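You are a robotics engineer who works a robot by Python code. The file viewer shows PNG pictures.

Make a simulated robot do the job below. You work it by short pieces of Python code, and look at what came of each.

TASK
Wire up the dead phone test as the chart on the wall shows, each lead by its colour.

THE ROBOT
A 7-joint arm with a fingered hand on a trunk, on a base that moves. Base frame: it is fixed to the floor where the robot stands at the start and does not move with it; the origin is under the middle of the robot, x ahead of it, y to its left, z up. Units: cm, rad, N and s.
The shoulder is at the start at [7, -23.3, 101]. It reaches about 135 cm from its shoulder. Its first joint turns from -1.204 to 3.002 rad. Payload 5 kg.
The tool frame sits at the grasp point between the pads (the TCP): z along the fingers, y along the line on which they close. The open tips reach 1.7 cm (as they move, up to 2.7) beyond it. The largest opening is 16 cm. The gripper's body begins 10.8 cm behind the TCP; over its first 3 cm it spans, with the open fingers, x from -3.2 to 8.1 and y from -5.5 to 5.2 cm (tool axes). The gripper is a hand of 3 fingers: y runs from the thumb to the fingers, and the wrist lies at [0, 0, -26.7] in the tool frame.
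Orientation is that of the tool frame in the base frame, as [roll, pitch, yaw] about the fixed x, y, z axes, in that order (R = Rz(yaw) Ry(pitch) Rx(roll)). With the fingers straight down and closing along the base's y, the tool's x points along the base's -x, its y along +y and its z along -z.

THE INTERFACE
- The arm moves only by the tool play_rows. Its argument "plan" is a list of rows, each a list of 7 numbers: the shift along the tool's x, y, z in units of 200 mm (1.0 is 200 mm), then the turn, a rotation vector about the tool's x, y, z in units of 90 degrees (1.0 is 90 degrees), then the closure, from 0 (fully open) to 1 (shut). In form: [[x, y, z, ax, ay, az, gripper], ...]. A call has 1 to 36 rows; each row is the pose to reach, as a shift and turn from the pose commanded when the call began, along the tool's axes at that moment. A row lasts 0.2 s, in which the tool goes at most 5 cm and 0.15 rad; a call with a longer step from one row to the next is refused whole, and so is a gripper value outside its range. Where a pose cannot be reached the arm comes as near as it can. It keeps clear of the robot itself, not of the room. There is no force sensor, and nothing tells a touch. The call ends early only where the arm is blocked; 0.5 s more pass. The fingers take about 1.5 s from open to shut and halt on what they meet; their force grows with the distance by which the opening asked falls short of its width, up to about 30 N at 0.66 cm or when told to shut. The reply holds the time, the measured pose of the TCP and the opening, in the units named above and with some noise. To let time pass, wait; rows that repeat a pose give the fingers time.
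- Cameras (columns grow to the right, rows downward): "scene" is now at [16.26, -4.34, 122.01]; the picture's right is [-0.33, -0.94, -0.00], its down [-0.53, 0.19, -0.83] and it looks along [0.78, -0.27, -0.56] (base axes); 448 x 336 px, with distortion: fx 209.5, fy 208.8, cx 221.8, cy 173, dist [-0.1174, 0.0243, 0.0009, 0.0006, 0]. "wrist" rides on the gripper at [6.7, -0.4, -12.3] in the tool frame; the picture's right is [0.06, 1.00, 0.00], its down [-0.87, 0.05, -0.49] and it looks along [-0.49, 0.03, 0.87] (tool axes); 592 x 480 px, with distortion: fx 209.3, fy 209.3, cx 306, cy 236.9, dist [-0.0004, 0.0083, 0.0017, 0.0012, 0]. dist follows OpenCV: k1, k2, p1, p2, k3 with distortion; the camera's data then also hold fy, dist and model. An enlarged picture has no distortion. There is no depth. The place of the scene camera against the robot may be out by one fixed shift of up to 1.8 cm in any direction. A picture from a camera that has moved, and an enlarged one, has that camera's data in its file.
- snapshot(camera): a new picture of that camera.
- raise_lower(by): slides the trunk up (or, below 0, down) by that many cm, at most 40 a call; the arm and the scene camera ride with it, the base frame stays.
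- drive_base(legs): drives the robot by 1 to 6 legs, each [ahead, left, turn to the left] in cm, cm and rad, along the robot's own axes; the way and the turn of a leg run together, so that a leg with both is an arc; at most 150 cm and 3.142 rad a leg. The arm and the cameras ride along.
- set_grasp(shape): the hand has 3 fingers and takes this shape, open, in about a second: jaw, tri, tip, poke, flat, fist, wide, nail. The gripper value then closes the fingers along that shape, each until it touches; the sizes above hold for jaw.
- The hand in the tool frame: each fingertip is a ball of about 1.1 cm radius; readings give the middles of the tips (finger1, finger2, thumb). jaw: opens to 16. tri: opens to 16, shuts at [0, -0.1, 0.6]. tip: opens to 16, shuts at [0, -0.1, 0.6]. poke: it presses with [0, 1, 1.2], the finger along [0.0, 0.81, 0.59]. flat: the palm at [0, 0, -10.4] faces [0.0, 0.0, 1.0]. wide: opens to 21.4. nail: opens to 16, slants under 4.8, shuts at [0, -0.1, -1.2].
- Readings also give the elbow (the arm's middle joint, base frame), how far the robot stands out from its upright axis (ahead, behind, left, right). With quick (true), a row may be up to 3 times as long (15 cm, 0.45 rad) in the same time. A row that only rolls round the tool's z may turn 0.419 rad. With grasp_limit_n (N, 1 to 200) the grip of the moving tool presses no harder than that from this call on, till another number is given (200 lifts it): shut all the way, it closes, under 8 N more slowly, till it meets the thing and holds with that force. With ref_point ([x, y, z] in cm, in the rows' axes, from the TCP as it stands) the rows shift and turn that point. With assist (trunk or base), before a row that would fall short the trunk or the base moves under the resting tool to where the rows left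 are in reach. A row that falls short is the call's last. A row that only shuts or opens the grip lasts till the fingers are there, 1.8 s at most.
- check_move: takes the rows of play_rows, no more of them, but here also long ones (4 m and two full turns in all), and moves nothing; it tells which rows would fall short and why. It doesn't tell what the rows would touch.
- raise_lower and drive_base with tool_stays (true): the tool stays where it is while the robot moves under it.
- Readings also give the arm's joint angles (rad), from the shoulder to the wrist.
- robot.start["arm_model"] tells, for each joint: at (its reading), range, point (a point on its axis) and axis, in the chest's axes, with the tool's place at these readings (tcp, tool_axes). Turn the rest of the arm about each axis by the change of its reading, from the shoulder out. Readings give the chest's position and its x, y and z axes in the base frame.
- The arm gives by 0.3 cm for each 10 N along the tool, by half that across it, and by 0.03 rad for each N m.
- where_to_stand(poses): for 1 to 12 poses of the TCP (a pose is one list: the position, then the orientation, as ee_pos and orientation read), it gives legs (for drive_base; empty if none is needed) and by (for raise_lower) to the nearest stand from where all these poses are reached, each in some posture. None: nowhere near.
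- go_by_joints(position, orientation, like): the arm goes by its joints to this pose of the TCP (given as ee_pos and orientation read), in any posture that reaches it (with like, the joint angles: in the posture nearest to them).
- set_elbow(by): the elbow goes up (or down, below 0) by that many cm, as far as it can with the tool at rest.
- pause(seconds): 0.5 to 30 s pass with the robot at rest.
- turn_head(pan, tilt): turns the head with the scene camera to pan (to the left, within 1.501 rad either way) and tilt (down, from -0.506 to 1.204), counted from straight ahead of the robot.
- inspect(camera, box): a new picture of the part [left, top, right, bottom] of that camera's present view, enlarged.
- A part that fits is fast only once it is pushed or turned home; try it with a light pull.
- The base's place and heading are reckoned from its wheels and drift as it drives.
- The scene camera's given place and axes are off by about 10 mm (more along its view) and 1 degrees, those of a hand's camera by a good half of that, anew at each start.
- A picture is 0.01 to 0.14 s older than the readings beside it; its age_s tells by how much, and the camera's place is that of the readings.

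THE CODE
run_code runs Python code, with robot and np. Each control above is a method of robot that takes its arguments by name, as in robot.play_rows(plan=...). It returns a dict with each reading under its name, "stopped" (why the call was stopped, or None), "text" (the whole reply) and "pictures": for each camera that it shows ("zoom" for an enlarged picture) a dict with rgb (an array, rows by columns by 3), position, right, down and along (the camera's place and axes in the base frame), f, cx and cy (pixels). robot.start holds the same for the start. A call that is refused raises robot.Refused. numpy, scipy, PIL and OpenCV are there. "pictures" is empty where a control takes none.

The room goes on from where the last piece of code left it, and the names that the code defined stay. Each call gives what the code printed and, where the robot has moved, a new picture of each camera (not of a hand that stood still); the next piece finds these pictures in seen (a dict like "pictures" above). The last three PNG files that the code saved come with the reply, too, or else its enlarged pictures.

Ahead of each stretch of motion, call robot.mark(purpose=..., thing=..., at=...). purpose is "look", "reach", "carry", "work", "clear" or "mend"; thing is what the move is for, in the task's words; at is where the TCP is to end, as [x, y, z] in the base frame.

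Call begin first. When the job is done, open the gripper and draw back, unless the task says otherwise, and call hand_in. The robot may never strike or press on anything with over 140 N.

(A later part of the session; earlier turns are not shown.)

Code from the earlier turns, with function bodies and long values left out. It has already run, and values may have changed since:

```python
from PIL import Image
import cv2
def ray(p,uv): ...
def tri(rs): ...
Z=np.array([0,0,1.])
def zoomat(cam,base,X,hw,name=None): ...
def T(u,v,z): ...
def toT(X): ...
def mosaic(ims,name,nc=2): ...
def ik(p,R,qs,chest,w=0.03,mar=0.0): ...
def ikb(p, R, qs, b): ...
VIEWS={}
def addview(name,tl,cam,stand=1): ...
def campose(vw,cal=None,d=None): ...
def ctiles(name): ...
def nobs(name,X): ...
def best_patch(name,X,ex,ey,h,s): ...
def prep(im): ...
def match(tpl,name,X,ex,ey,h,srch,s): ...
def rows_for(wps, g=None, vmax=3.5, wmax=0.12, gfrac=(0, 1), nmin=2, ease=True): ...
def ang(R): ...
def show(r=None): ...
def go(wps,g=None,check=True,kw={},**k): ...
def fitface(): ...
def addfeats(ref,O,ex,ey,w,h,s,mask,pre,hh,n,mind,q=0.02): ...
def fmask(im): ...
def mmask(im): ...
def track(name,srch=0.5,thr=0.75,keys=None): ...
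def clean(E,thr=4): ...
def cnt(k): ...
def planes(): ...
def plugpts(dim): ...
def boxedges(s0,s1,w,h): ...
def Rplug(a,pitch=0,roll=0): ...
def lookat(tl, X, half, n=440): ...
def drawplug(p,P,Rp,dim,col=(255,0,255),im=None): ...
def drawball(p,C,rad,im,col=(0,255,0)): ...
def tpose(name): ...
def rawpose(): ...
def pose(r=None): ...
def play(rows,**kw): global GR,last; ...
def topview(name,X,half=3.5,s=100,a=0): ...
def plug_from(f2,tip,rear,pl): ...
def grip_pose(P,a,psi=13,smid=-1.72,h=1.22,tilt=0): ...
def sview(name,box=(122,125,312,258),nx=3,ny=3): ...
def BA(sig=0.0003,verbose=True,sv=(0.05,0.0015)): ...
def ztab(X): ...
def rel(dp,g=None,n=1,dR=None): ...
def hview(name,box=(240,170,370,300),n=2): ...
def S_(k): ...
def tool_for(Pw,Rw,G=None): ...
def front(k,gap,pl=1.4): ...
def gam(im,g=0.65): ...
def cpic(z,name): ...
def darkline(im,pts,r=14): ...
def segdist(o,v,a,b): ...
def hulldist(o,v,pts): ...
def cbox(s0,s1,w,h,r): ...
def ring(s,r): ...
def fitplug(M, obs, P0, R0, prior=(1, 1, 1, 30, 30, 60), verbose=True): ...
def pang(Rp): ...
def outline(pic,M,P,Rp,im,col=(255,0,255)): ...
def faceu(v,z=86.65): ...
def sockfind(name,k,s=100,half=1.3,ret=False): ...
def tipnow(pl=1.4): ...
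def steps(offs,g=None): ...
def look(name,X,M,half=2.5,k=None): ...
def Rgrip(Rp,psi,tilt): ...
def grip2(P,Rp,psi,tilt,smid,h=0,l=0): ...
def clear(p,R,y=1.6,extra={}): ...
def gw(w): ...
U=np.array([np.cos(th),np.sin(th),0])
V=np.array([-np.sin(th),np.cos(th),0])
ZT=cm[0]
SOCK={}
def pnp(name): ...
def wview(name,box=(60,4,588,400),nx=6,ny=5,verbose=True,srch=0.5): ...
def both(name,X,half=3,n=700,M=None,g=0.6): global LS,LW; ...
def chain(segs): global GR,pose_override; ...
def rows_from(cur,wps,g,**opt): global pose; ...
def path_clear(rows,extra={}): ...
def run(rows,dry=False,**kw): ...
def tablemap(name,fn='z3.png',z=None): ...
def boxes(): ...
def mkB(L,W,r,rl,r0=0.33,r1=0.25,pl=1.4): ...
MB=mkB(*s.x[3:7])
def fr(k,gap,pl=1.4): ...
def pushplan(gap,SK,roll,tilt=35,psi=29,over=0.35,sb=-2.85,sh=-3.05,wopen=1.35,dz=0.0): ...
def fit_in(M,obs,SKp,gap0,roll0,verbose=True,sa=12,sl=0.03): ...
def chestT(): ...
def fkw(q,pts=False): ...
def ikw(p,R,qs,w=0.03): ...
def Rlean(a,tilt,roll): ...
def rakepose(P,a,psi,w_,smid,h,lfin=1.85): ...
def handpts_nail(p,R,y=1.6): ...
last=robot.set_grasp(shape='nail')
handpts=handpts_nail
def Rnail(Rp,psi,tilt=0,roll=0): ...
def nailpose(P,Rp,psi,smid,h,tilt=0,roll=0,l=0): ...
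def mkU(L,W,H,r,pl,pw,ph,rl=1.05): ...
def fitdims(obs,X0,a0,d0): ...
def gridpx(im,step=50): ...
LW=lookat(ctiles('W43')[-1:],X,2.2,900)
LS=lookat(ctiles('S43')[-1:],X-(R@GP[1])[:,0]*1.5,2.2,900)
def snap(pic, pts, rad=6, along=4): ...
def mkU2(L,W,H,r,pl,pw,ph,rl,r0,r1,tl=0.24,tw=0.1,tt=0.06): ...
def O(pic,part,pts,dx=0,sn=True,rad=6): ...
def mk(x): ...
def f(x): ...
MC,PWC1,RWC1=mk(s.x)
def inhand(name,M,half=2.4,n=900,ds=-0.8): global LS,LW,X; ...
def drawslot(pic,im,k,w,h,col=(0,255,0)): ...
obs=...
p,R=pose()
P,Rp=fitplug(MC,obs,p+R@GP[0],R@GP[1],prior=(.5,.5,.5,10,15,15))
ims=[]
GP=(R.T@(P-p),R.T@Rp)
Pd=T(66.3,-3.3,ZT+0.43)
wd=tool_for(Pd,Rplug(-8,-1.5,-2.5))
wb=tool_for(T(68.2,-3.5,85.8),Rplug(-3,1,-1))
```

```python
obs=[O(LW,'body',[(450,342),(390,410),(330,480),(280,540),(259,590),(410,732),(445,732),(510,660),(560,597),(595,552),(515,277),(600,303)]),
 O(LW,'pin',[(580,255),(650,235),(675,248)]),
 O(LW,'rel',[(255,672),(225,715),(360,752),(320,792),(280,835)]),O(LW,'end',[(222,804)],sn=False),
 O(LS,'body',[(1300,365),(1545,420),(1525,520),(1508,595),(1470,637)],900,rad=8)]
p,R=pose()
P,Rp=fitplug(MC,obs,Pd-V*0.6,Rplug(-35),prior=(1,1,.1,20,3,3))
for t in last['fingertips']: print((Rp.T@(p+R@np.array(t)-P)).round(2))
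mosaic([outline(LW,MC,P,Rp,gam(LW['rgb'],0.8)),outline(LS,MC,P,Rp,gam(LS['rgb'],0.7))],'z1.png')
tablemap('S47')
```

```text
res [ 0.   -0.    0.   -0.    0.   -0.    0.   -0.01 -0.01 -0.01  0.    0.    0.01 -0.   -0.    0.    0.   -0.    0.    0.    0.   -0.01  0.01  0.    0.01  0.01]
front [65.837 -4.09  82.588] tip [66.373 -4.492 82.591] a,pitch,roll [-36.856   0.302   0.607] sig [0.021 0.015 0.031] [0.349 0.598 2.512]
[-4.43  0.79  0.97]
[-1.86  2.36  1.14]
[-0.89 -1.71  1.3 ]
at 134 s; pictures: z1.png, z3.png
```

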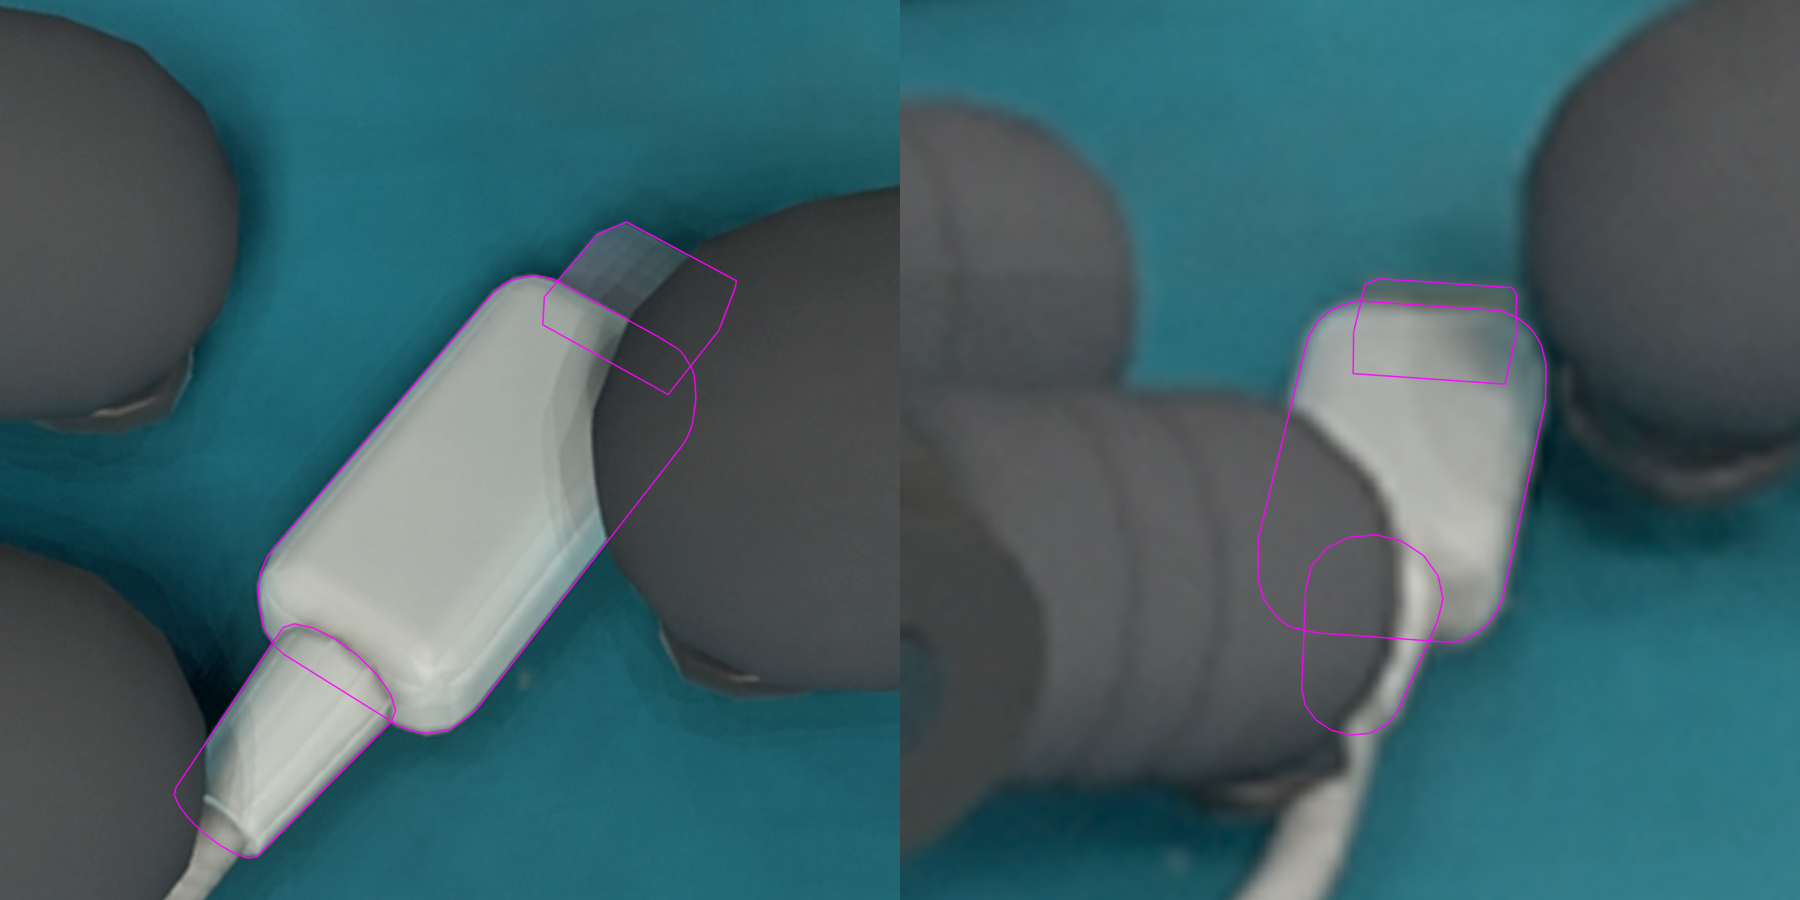

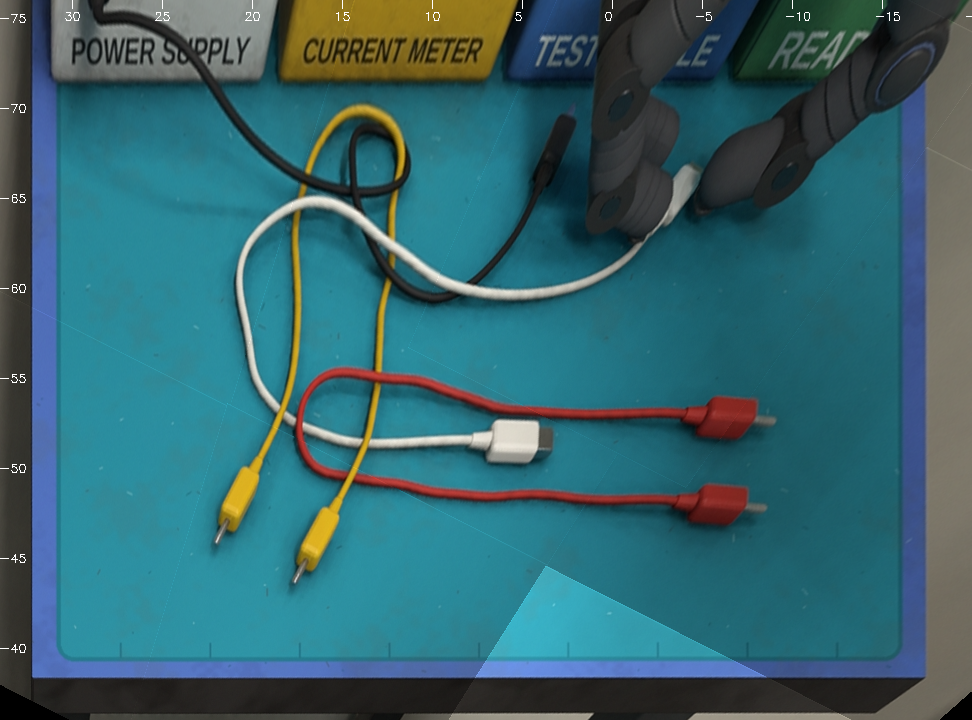

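```python
P0_=T(*toT(P)[:2],ZT+0.405); R0_=Rplug(pang(Rp)[0])
gp=nailpose(P0_,R0_,9,-2.05,-0.28,tilt=1,roll=-3.2)
robot.mark(purpose='mend',thing='white lead small plug',at=[float(x) for x in gp[0]])
r=run(chain([([gp],None,dict(vmax=0.6,wmax=0.1))]))
GP=(gp[1].T@(P0_-gp[0]),gp[1].T@R0_)
both('48',P0_-R0_[:,0]*1.3,2.4,900)
mosaic([gridpx(outline(l,MC,P0_,R0_,gam(l['rgb'],0.7))) for l in (LW,LS)],'z1.png')
p,R=pose()
for t in last['fingertips']: print((R0_.T@(p+R@np.array(t)-P0_)).round(2))
```

```text
7 rows; every row is in reach {'mat': -0.06, 'cradle': 2.0}
t 135.8 TCP [63.438 -2.289 82.1  ] a,tilt,roll [-27.902   0.747  -3.357] w 1.66 stop None
  tips [[1.46, 1.68, -1.34], [-1.53, 1.85, -1.18], [0.03, -2.03, -1.32]] q [-0.197, 2.229, -0.054, 1.96, -1.105, 0.456, 1.412] chest [1.78, 38.67, 102.05]
  by camera [63.52  -2.388 82.218] [-27.919   0.68   -3.365]
W48 (31, np.float64(0.23)) corr [-0.043 -0.002  0.085] [0.137 0.413 0.712]
[-4.56  1.44  0.84]
[-1.63  2.07  0.7 ]
[-2.57 -1.99  1.05]
at 136 s; pictures: scene, wrist, z1.png
```

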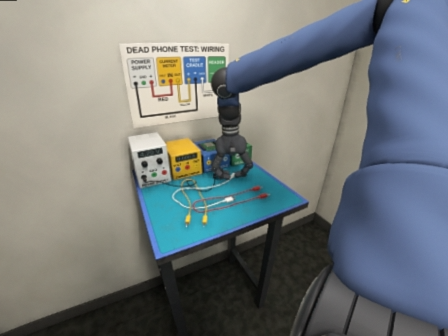

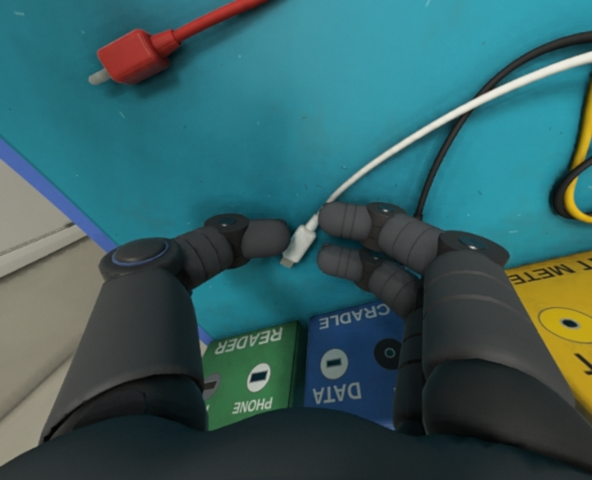

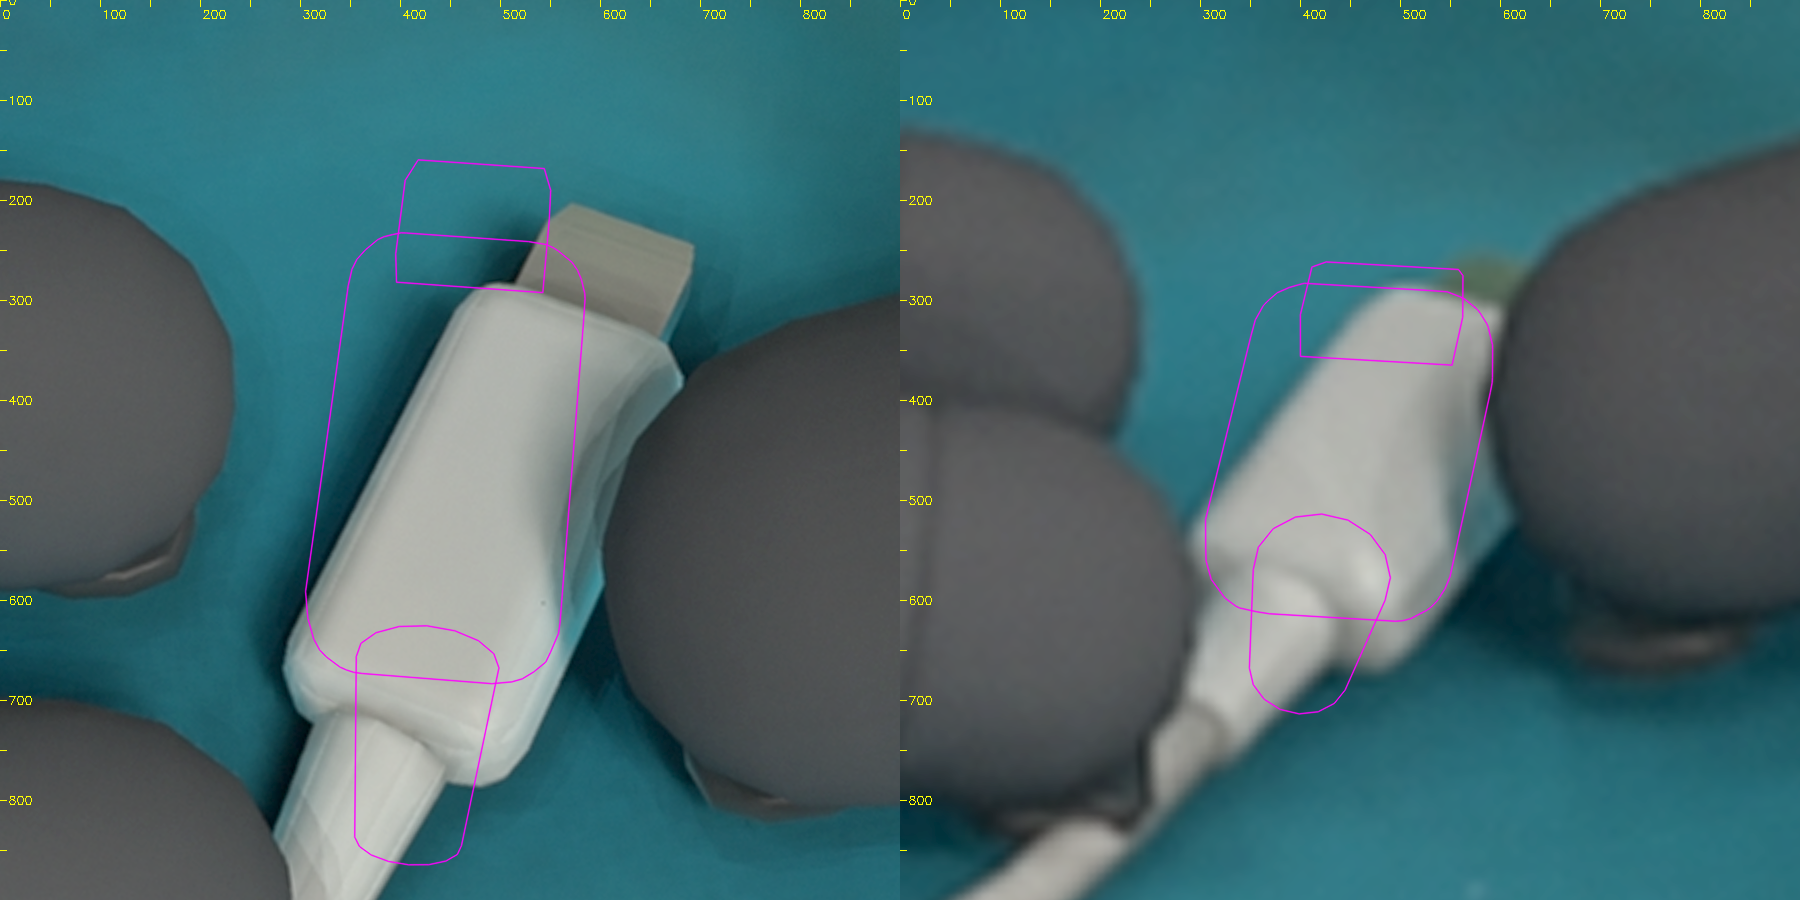

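```python
obs=[O(LW,'body',[(430,355),(385,445),(340,535),(300,615),(284,670),(465,785),(495,781),(545,715),(575,650),(595,605),(495,283),(560,301),(620,325),(675,362)]),
 O(LW,'pin',[(532,250),(600,214),(640,228),(675,240),(680,305)]),
 O(LW,'rel',[(305,750),(285,805),(430,800),(405,845),(385,880)]),
 O(LS,'body',[(1330,335),(1280,402),(1230,470),(1490,545),(1440,612),(1380,671),(1410,287)],900,rad=8),O(LS,'rel',[(1300,690),(1260,735)],900,rad=8)]
P,Rp=fitplug(MC,obs,P0_-V*0.6,Rplug(-54),prior=(1,1,.3,20,10,10))
for t in last['fingertips']: print((Rp.T@(p+R@np.array(t)-P)).round(2))
mosaic([outline(LW,MC,P,Rp,gam(LW['rgb'],0.8)),outline(LS,MC,P,Rp,gam(LS['rgb'],0.7))],'z1.png')
```

```text
res [-0.01 -0.   -0.    0.    0.02 -0.    0.    0.01  0.01  0.01 -0.   -0.01  0.    0.    0.   -0.01  0.01  0.01 -0.02  0.01  0.01  0.    0.    0.    0.01  0.01
  0.    0.03  0.02  0.    0.   -0.01 -0.01]
front [64.92  -4.23  82.863] tip [65.295 -4.778 82.948] a,pitch,roll [-55.628   7.244   5.875] sig [0.016 0.018 0.027] [0.407 0.718 2.919]
[-4.28  0.84  0.97]
[-1.74  2.32  0.36]
[-1.29 -1.78  1.07]
at 136 s; pictures: z1.png
```

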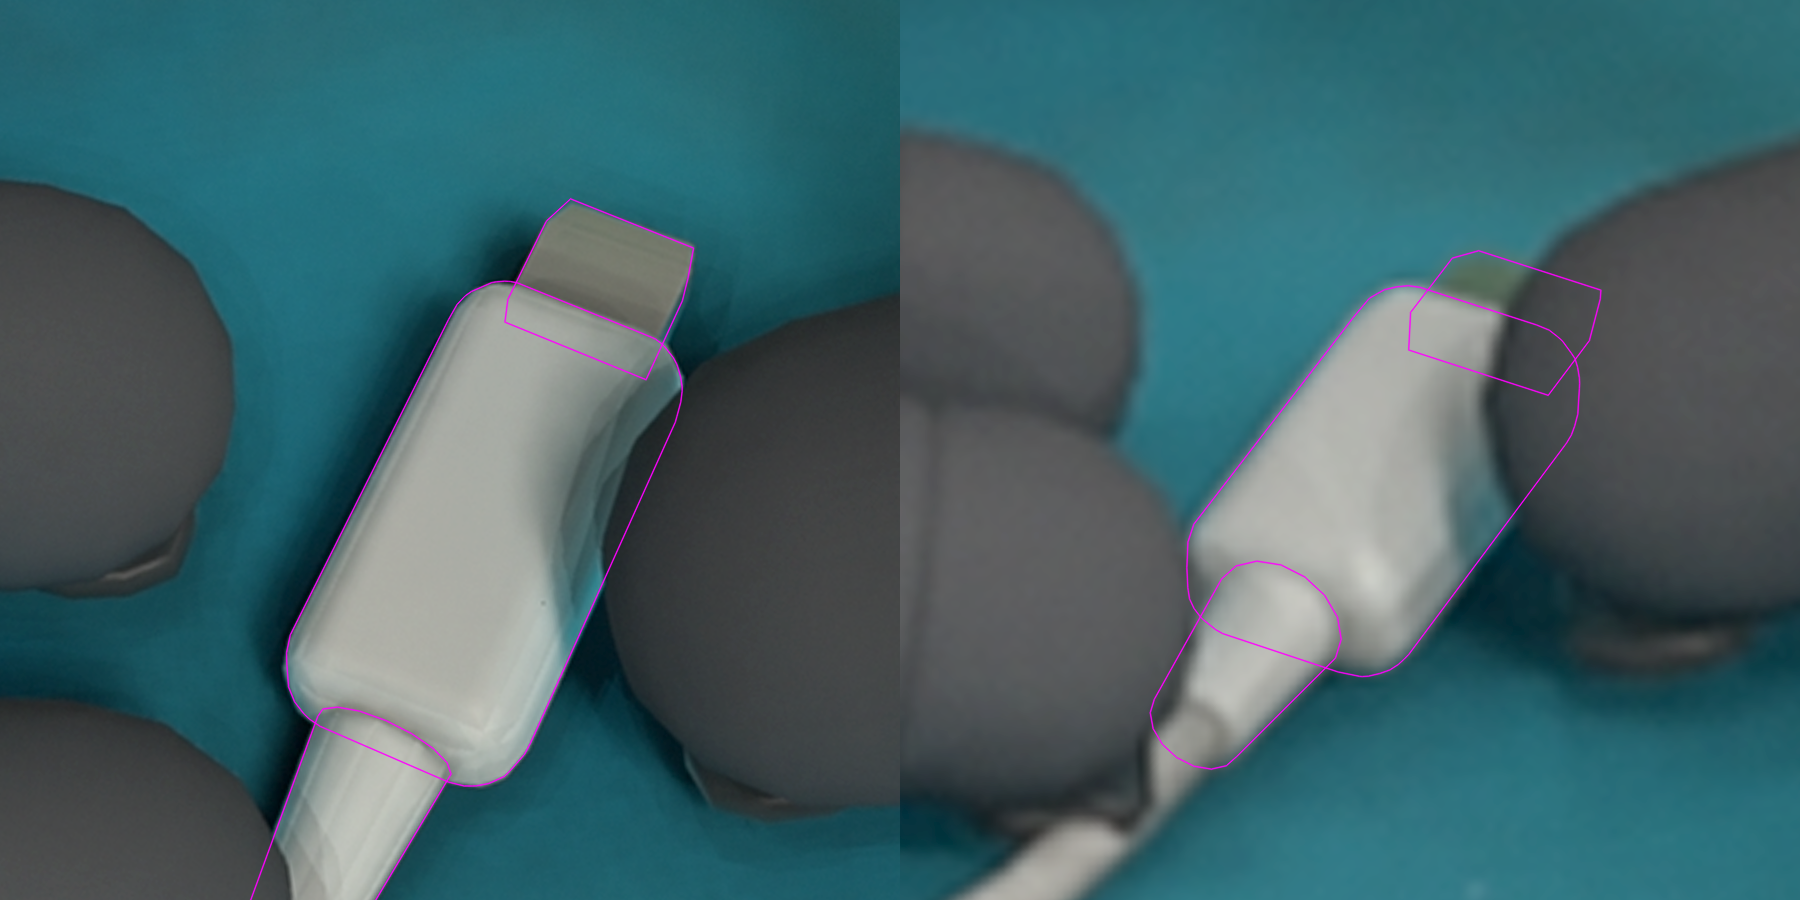

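```python
P0_=T(*toT(P)[:2],ZT+0.405); R0_=Rplug(-58)
gp=nailpose(P0_,R0_,9,-2.05,-0.28+1.0,tilt=1,roll=-3.2)
p,R=pose()
robot.mark(purpose='mend',thing='white lead small plug',at=[float(x) for x in gp[0]])
r=run(chain([([(p+Z*0.7,R),gp],gw(2.4),dict(vmax=0.6,wmax=0.11))]))
both('49',P0_-R0_[:,0]*1.3,2.4,900)
mosaic([gridpx(outline(l,MC,P0_,R0_,gam(l['rgb'],0.7))) for l in (LW,LS)],'z1.png')
```

```text
7 rows; every row is in reach {'cradle': 0.33, 'mat': 0.27, 'board': 2.53}
t 137.8 TCP [63.394 -1.908 82.82 ] a,tilt,roll [-49.097   0.69   -3.3  ] w 2.37 stop None
  tips [[1.5, 2.36, -1.25], [-1.56, 2.24, -1.19], [0.02, -2.33, -1.25]] q [-0.202, 2.213, -0.017, 1.946, -1.15, 0.48, 1.768] chest [1.59, 38.62, 101.91]
  by camera [63.316 -1.785 82.887] [-49.036   0.601  -3.14 ]
W49 (25, np.float64(0.19)) corr [0.034 0.185 0.059] [-0.524 -1.25   1.667]
at 138 s; pictures: scene, wrist, z1.png
```

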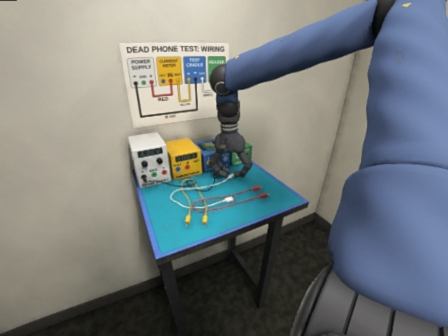

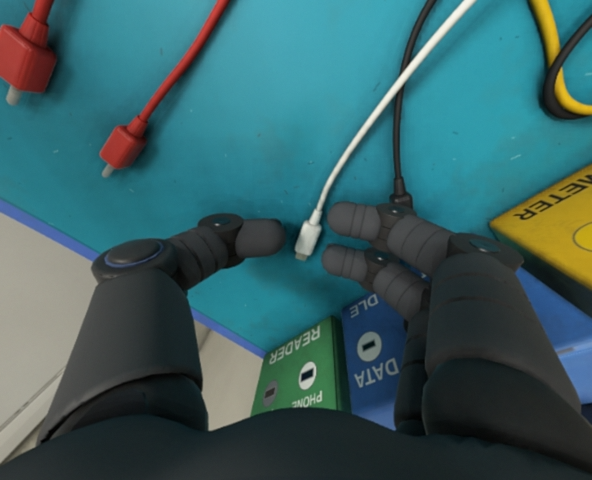

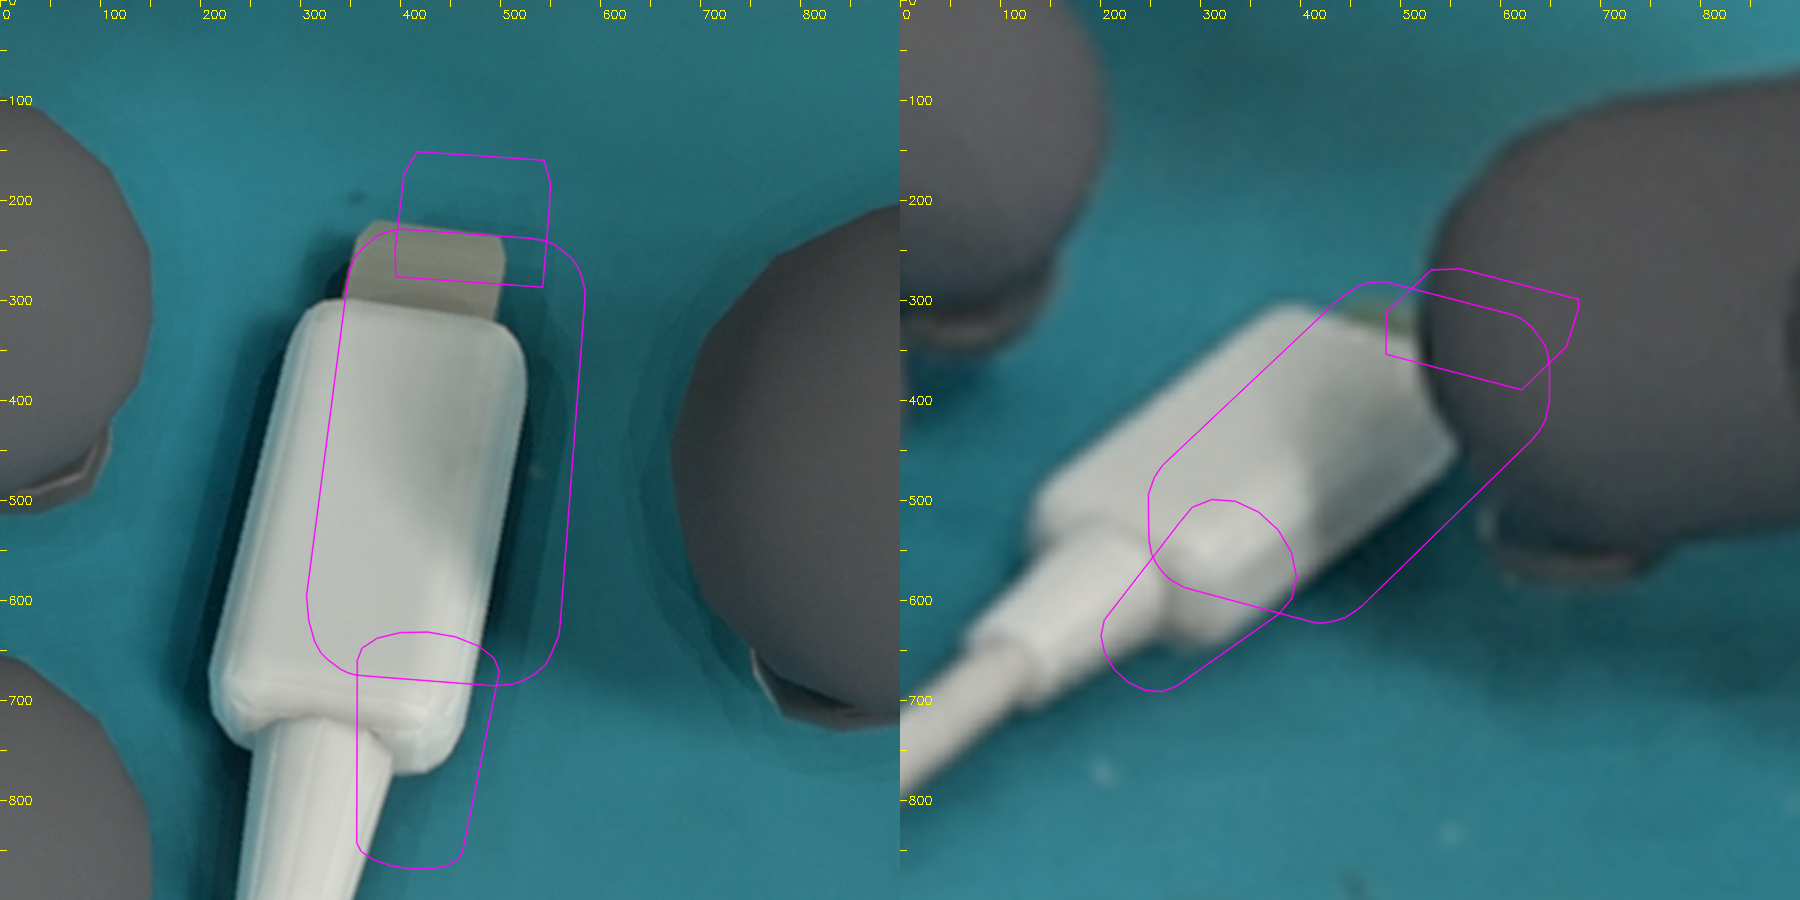

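```python
obs=[O(LW,'body',[(275,400),(252,490),(230,580),(210,660),(225,732),(410,772),(445,762),(475,660),(495,560),(515,455),(526,390),(515,345),(350,300),(420,310),(480,320),(305,315)]),
 O(LW,'pin',[(349,270),(400,223),(440,228),(480,233),(501,285)]),
 O(LW,'rel',[(249,790),(241,850),(383,800),(365,855)]),
 O(LS,'body',[(1240,320),(1170,380),(1080,450),(1430,478),(1350,537),(1260,604),(1290,305)],900,rad=8),O(LS,'rel',[(1000,602),(1100,665)],900,rad=8)]
P,Rp=fitplug(MC,obs,P0_+V*0.6,Rplug(-63),prior=(1,1,.3,20,10,10))
P0_=T(*toT(P)[:2],ZT+0.405); R0_=Rplug(pang(Rp)[0])
for psi,rl in ((9,-3.2),(12,-3.2),(12,-2),(14,-2)):
    gp=nailpose(P0_,R0_,psi,-2.05,-0.26,tilt=1,roll=rl); print(psi,rl,clear(*gp,y=2.2),clear(*gp,y=1.4))
p,R=pose(); print(clear(p,R,2.3)); print(toT(p+R@np.array([-1.5,7.0,-5.1])),boxes()['cradle'])
zz=zoomat('wrist',seen['wrist'],p+R@np.array([-1.5,7.0,-5.1]),120); Image.fromarray(gam(zz['rgb'],0.5)).save('z2.png')
```

```text
res [ 0.    0.    0.    0.    0.   -0.    0.    0.    0.01  0.01  0.    0.01 -0.01 -0.    0.    0.    0.01 -0.01  0.    0.01 -0.01  0.    0.   -0.   -0.    0.01
 -0.   -0.01  0.02  0.01 -0.01  0.01  0.   -0.  ]
front [64.855 -3.65  82.533] tip [65.162 -4.245 82.529] a,pitch,roll [-62.699  -0.295   2.17 ] sig [0.01  0.013 0.018] [0.266 0.5   2.031]
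9 -3.2 {'meter': 2.61, 'cradle': -0.05, 'board': 2.15, 'mat': -0.06} {'cradle': 0.28, 'board': 2.48, 'mat': -0.01}
12 -3.2 {'meter': 2.73, 'cradle': 0.15, 'board': 2.35, 'mat': -0.05} {'cradle': 0.46, 'board': 2.66, 'mat': -0.01}
12 -2 {'meter': 2.83, 'cradle': 0.23, 'board': 2.43, 'mat': -0.01} {'cradle': 0.54, 'board': 2.74, 'mat': 0.02}
14 -2 {'meter': 2.94, 'cradle': 0.37, 'board': 2.57, 'mat': -0.01} {'cradle': 0.67, 'board': 2.87, 'mat': 0.02}
{'cradle': 0.28, 'board': 2.48, 'mat': 0.81}
[69.911  1.752 87.655] (array([71.488, -5.782, 77.126]), array([90.   ,  6.018, 90.026]))
at 138 s; pictures: z2.png
```

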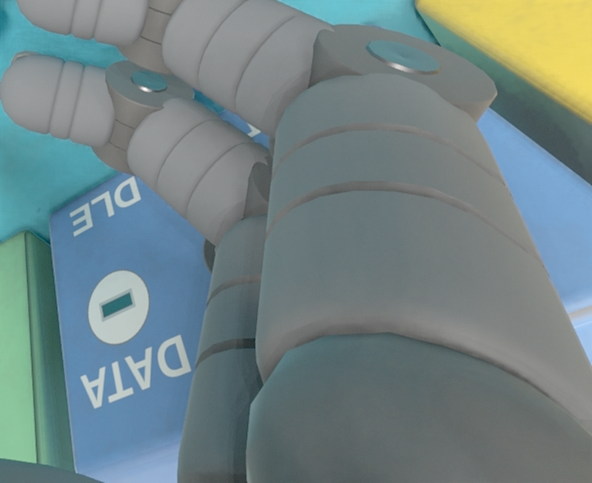

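```python
XB=T(67.6,3.3,ZT+0.6)
La=lookat(ctiles('S47')[:-1],XB,3.5,600); Lb=lookat(ctiles('W46')[:-1],XB,3.5,600); Lc=lookat(ctiles('W49')[:-1],XB,3.5,600)
S=robot.snapshot(camera='scene')['pictures']['scene']; Ld=lookat([cpic(zoomat('scene',S,XB,25),'S49')],XB,3.5,600)
Le=lookat(ctiles('S46')[:-1],XB,3.5,600);Lf=lookat(ctiles('S48')[:-1],XB,3.5,600)
mosaic([gridpx(gam(l['rgb'],0.55)) for l in (La,Lb,Lc,Ld,Le,Lf)],'z1.png',3)
```

```text
at 138 s; pictures: z1.png
```

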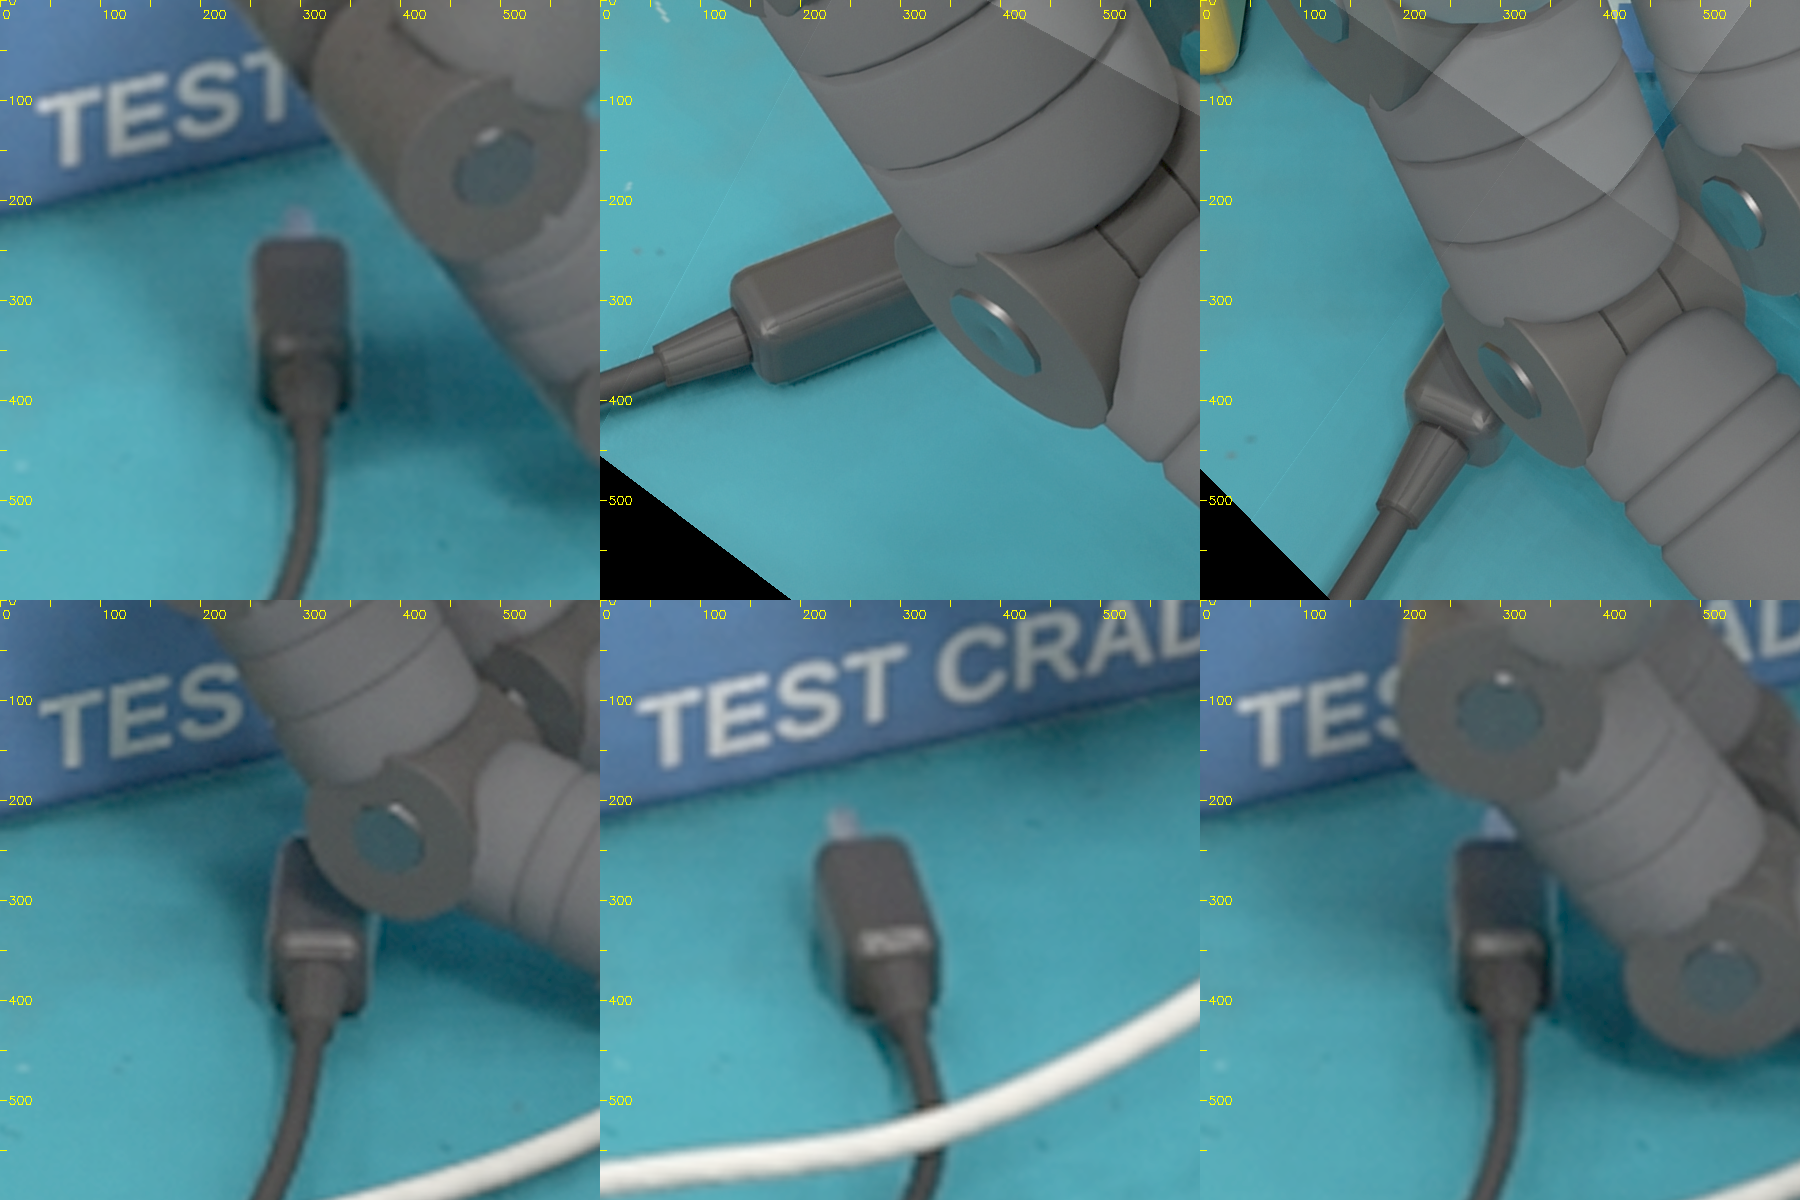

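```python
obs=[O(Lc,'body',[(1428,355),(1407,390),(1480,466),(1502,445)],1200,sn=False),O(Lc,'rel',[(1395,462),(1383,490),(1450,480),(1425,515)],1200,sn=False),
 O(Ld,'body',[(275,290),(270,360),(273,400),(366,380),(295,242),(355,412)],sn=False),O(Ld,'rel',[(287,425),(335,425)],sn=False)]
PB,RB=fitplug(MB,obs,T(68.6,3.0,ZT+0.6),Rplug(-25),prior=(1,1,.05,20,2,2))
J,e=tri([ray(Lc,(312,380)),ray(Ld,(388,240))]); print('joint cap in tool',(R.T@(J-p)).round(2),e,last['fingertips'])
J2,e=tri([ray(Lc,(530,200)),ray(Ld,(540,110))]); print('joint cap2 in tool',(R.T@(J2-p)).round(2),e)
def plugdist(C,rr,M,P,Rp):
    q=(C-P)@Rp; pts,r_=M['body']; lo,hi=pts.min(0),pts.max(0)
    return float((np.linalg.norm(np.maximum(0,np.maximum(lo-q,q-hi)),axis=1)-r_-rr).min())
print('now',plugdist(*handpts(p,R,2.3),MB,PB,RB))
for psi in (9,14,20,25):
  for w_,l in ((2.0,-0.3),(2.4,-0.2),(2.4,0),(3,0)):
    gp=nailpose(P0_,R0_,psi,-2.05,-0.26,tilt=1,roll=-2.5,l=l); y=w_/2+1.1
    tp=[(R0_.T@(gp[0]+gp[1]@np.array(t)-P0_)).round(2)[:2] for t in ([1.5,y,-1.2],[-1.5,y,-1.2],[0,-y-0.05,-1.27])]
    print(psi,w_,l,'B1',round(plugdist(*handpts(*gp,y),MB,PB,RB),2),clear(*gp,y=y).get('cradle'),tp)
```

```text
res [-0.03  0.01 -0.01 -0.08  0.02 -0.01  0.    0.01  0.01 -0.03 -0.03 -0.06 -0.04 -0.01  0.03  0.03]
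front [67.999  2.702 82.716] tip [69.228  2.033 82.664] a,pitch,roll [-28.609  -2.12    2.1  ] sig [0.029 0.032 0.039] [0.667 1.162 2.369]
joint cap in tool [ 2.54  4.74 -1.98] [np.float64(0.009333702953577844), np.float64(0.009333702953570092)] [[1.5, 2.36, -1.25], [-1.56, 2.24, -1.19], [0.02, -2.33, -1.25]]
joint cap2 in tool [-0.36  4.37 -2.34] [np.float64(0.2798288438060885), np.float64(0.2798288438060753)]
now -0.04405870866669437
9 2.0 -0.3 B1 -0.84 0.31 [array([-4.63,  1.56]), array([-1.67,  2.03]), array([-2.49, -2.39])]
9 2.4 -0.2 B1 -0.99 0.14 [array([-4.66,  1.86]), array([-1.7 ,  2.33]), array([-2.46, -2.49])]
9 2.4 0 B1 -1.03 -0.04 [array([-4.66,  2.06]), array([-1.7 ,  2.53]), array([-2.46, -2.29])]
9 3 0 B1 -1.05 -0.16 [array([-4.71,  2.35]), array([-1.75,  2.83]), array([-2.41, -2.59])]
14 2.0 -0.3 B1 -0.83 0.64 [array([-4.78,  1.33]), array([-1.87,  2.06]), array([-2.3 , -2.42])]
14 2.4 -0.2 B1 -1.0 0.48 [array([-4.83,  1.62]), array([-1.92,  2.35]), array([-2.25, -2.52])]
14 2.4 0 B1 -1.04 0.3 [array([-4.83,  1.82]), array([-1.92,  2.55]), array([-2.25, -2.32])]
14 3 0 B1 -1.06 0.19 [array([-4.9 ,  2.11]), array([-1.99,  2.84]), array([-2.18, -2.61])]
20 2.0 -0.3 B1 -0.68 1.1 [array([-4.93,  1.04]), array([-2.12,  2.07]), array([-2.07, -2.43])]
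20 2.4 -0.2 B1 -0.9 0.94 [array([-5.  ,  1.33]), array([-2.18,  2.35]), array([-2.  , -2.52])]
20 2.4 0 B1 -1.01 0.76 [array([-5.  ,  1.53]), array([-2.18,  2.55]), array([-2.  , -2.32])]
20 3 0 B1 -1.06 0.66 [array([-5.1 ,  1.81]), array([-2.29,  2.83]), array([-1.9, -2.6])]
25 2.0 -0.3 B1 -0.34 1.52 [array([-5.04,  0.78]), array([-2.32,  2.05]), array([-1.88, -2.43])]
25 2.4 -0.2 B1 -0.55 1.37 [array([-5.12,  1.06]), array([-2.4 ,  2.33]), array([-1.8 , -2.51])]
25 2.4 0 B1 -0.7 1.19 [array([-5.12,  1.26]), array([-2.4 ,  2.53]), array([-1.8 , -2.31])]
25 3 0 B1 -0.78 1.1 [array([-5.25,  1.54]), array([-2.53,  2.8 ]), array([-1.67, -2.58])]
at 138 s; pictures: none, as the robot has not moved
```

```python
A=nailpose(P0_,R0_,13,-2.05,0.2,tilt=-4,roll=-1.5,l=-0.6); B=nailpose(P0_,R0_,12,-2.05,-0.05,tilt=-2,roll=-2.5,l=-0.95); C=nailpose(P0_,R0_,11,-2.05,-0.26,tilt=0,roll=-3,l=-1.3)
for w_,y in ((A,2.15),(B,2.0),(C,1.85)):
    print(round(plugdist(*handpts(*w_,y),MB,PB,RB),2),clear(*w_,y=y),[(R0_.T@(w_[0]+w_[1]@np.array(t)-P0_)).round(2) for t in ([1.5,y,-1.2],[-1.5,y,-1.2],[0,-y-0.05,-1.27])])
robot.mark(purpose='mend',thing='white lead small plug',at=[float(x) for x in C[0]])
r=run(chain([([A,B,C],gw(1.5),dict(vmax=0.4,wmax=0.06))]))
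P1_=P0_-R0_[:,1]*0.7
both('50',P1_-R0_[:,0]*1.3,2.4,900)
mosaic([gridpx(outline(l,MC,P1_,R0_,gam(l['rgb'],0.7))) for l in (LW,LS)],'z1.png')
```

```text
-0.01 {'cradle': 0.69, 'board': 2.89, 'mat': 0.47} [array([-4.67,  1.12,  1.34]), array([-1.76,  1.79,  1.12]), array([-2.23, -2.79,  1.34])]
-0.08 {'cradle': 1.0, 'mat': 0.2} [array([-4.65,  0.68,  0.97]), array([-1.72,  1.3 ,  0.84]), array([-2.34, -2.96,  1.12])]
0.05 {'cradle': 1.35, 'mat': -0.01} [array([-4.63,  0.24,  0.66]), array([-1.69,  0.81,  0.63]), array([-2.44, -3.15,  0.91])]
7 rows; every row is in reach {'cradle': 0.35, 'board': 2.55, 'mat': -0.01}
t 139.7 TCP [62.275 -1.773 82.01 ] a,tilt,roll [-51.324  -0.46   -3.185] w 1.36 stop None
  tips [[1.54, 1.73, -1.19], [-1.5, 1.7, -1.16], [0.03, -1.88, -1.39]] q [-0.187, 2.189, -0.026, 1.962, -1.157, 0.48, 1.808] chest [1.6, 38.62, 101.91]
  by camera [62.323 -1.606 82.028] [-51.349  -0.602  -3.231]
W50 (24, np.float64(0.25)) corr [-0.119  0.129  0.052] [0.578 0.817 0.842]
at 140 s; pictures: scene, wrist, z1.png
```

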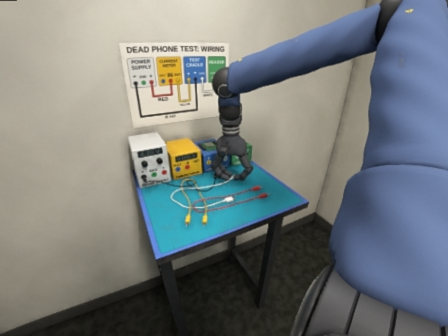

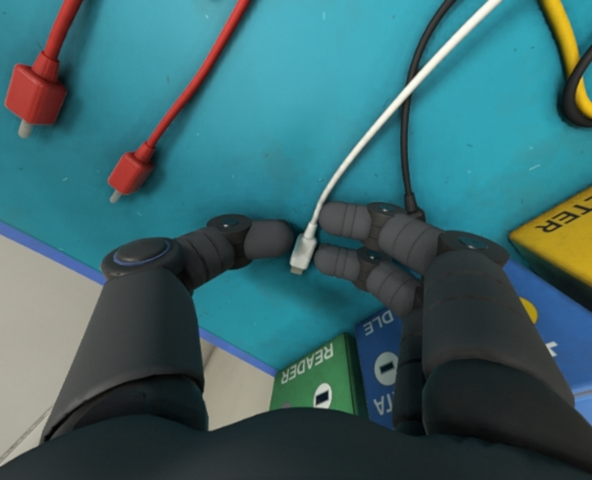

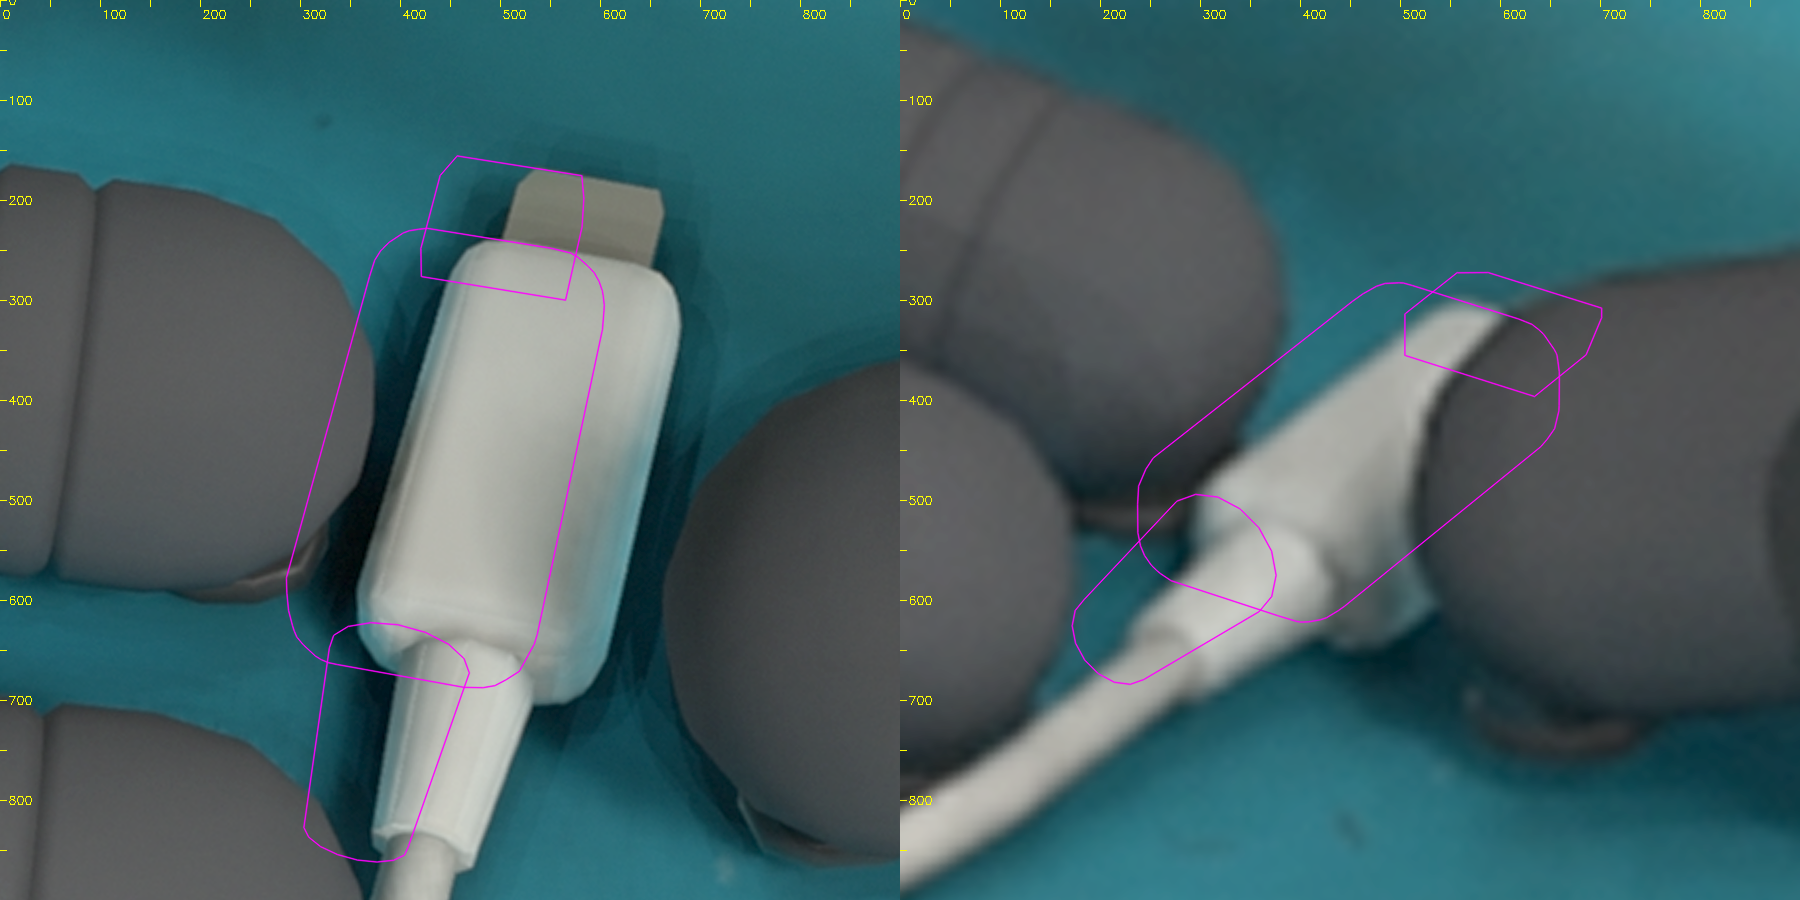

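```python
P1_=P0_-R0_[:,1]*1.1
r=play([[0,0,0,0,0,0,1.0]],grasp_limit_n=6)
p,R=pose(); GP=(R.T@(P1_-p),R.T@R0_)
bk=-U*0.25
robot.mark(purpose='carry',thing='white lead small plug',at=[float(x) for x in p+Z*2.2+bk*2])
r=play(steps([Z*0.2,Z*0.6,Z*1.3+bk,Z*2.2+bk*2]),grasp_limit_n=22)
inhand('51',MC,ds=-1.3)
```

```text
t 140.7 TCP [62.303 -1.762 82.03 ] a,tilt,roll [-51.324  -0.46   -3.185] w 0.46 stop None
  tips [[1.49, 0.83, -1.09], [-1.47, 1.37, -1.24], [-0.04, -1.72, -1.32]] q [-0.187, 2.189, -0.026, 1.962, -1.157, 0.48, 1.808] chest [1.6, 38.62, 101.91]
  by camera [62.345 -1.599 82.049] [-51.367  -0.591  -3.213]
t 142.4 TCP [61.941 -1.637 84.02 ] a,tilt,roll [-51.493  -0.517  -3.071] w 0.04 stop None
  tips [[1.45, 0.53, -1.24], [-1.47, 1.37, -1.24], [0.03, -1.5, -1.3]] q [-0.15, 2.203, -0.028, 1.967, -1.178, 0.508, 1.801] chest [1.58, 38.62, 101.91]
  by camera [61.791 -1.607 84.268] [-51.395  -0.595  -3.087]
W51 (30, np.float64(0.2)) corr [-0.063  0.096  0.065] [0.625 0.616 0.009]
at 142 s; pictures: scene, wrist, z1.png
```

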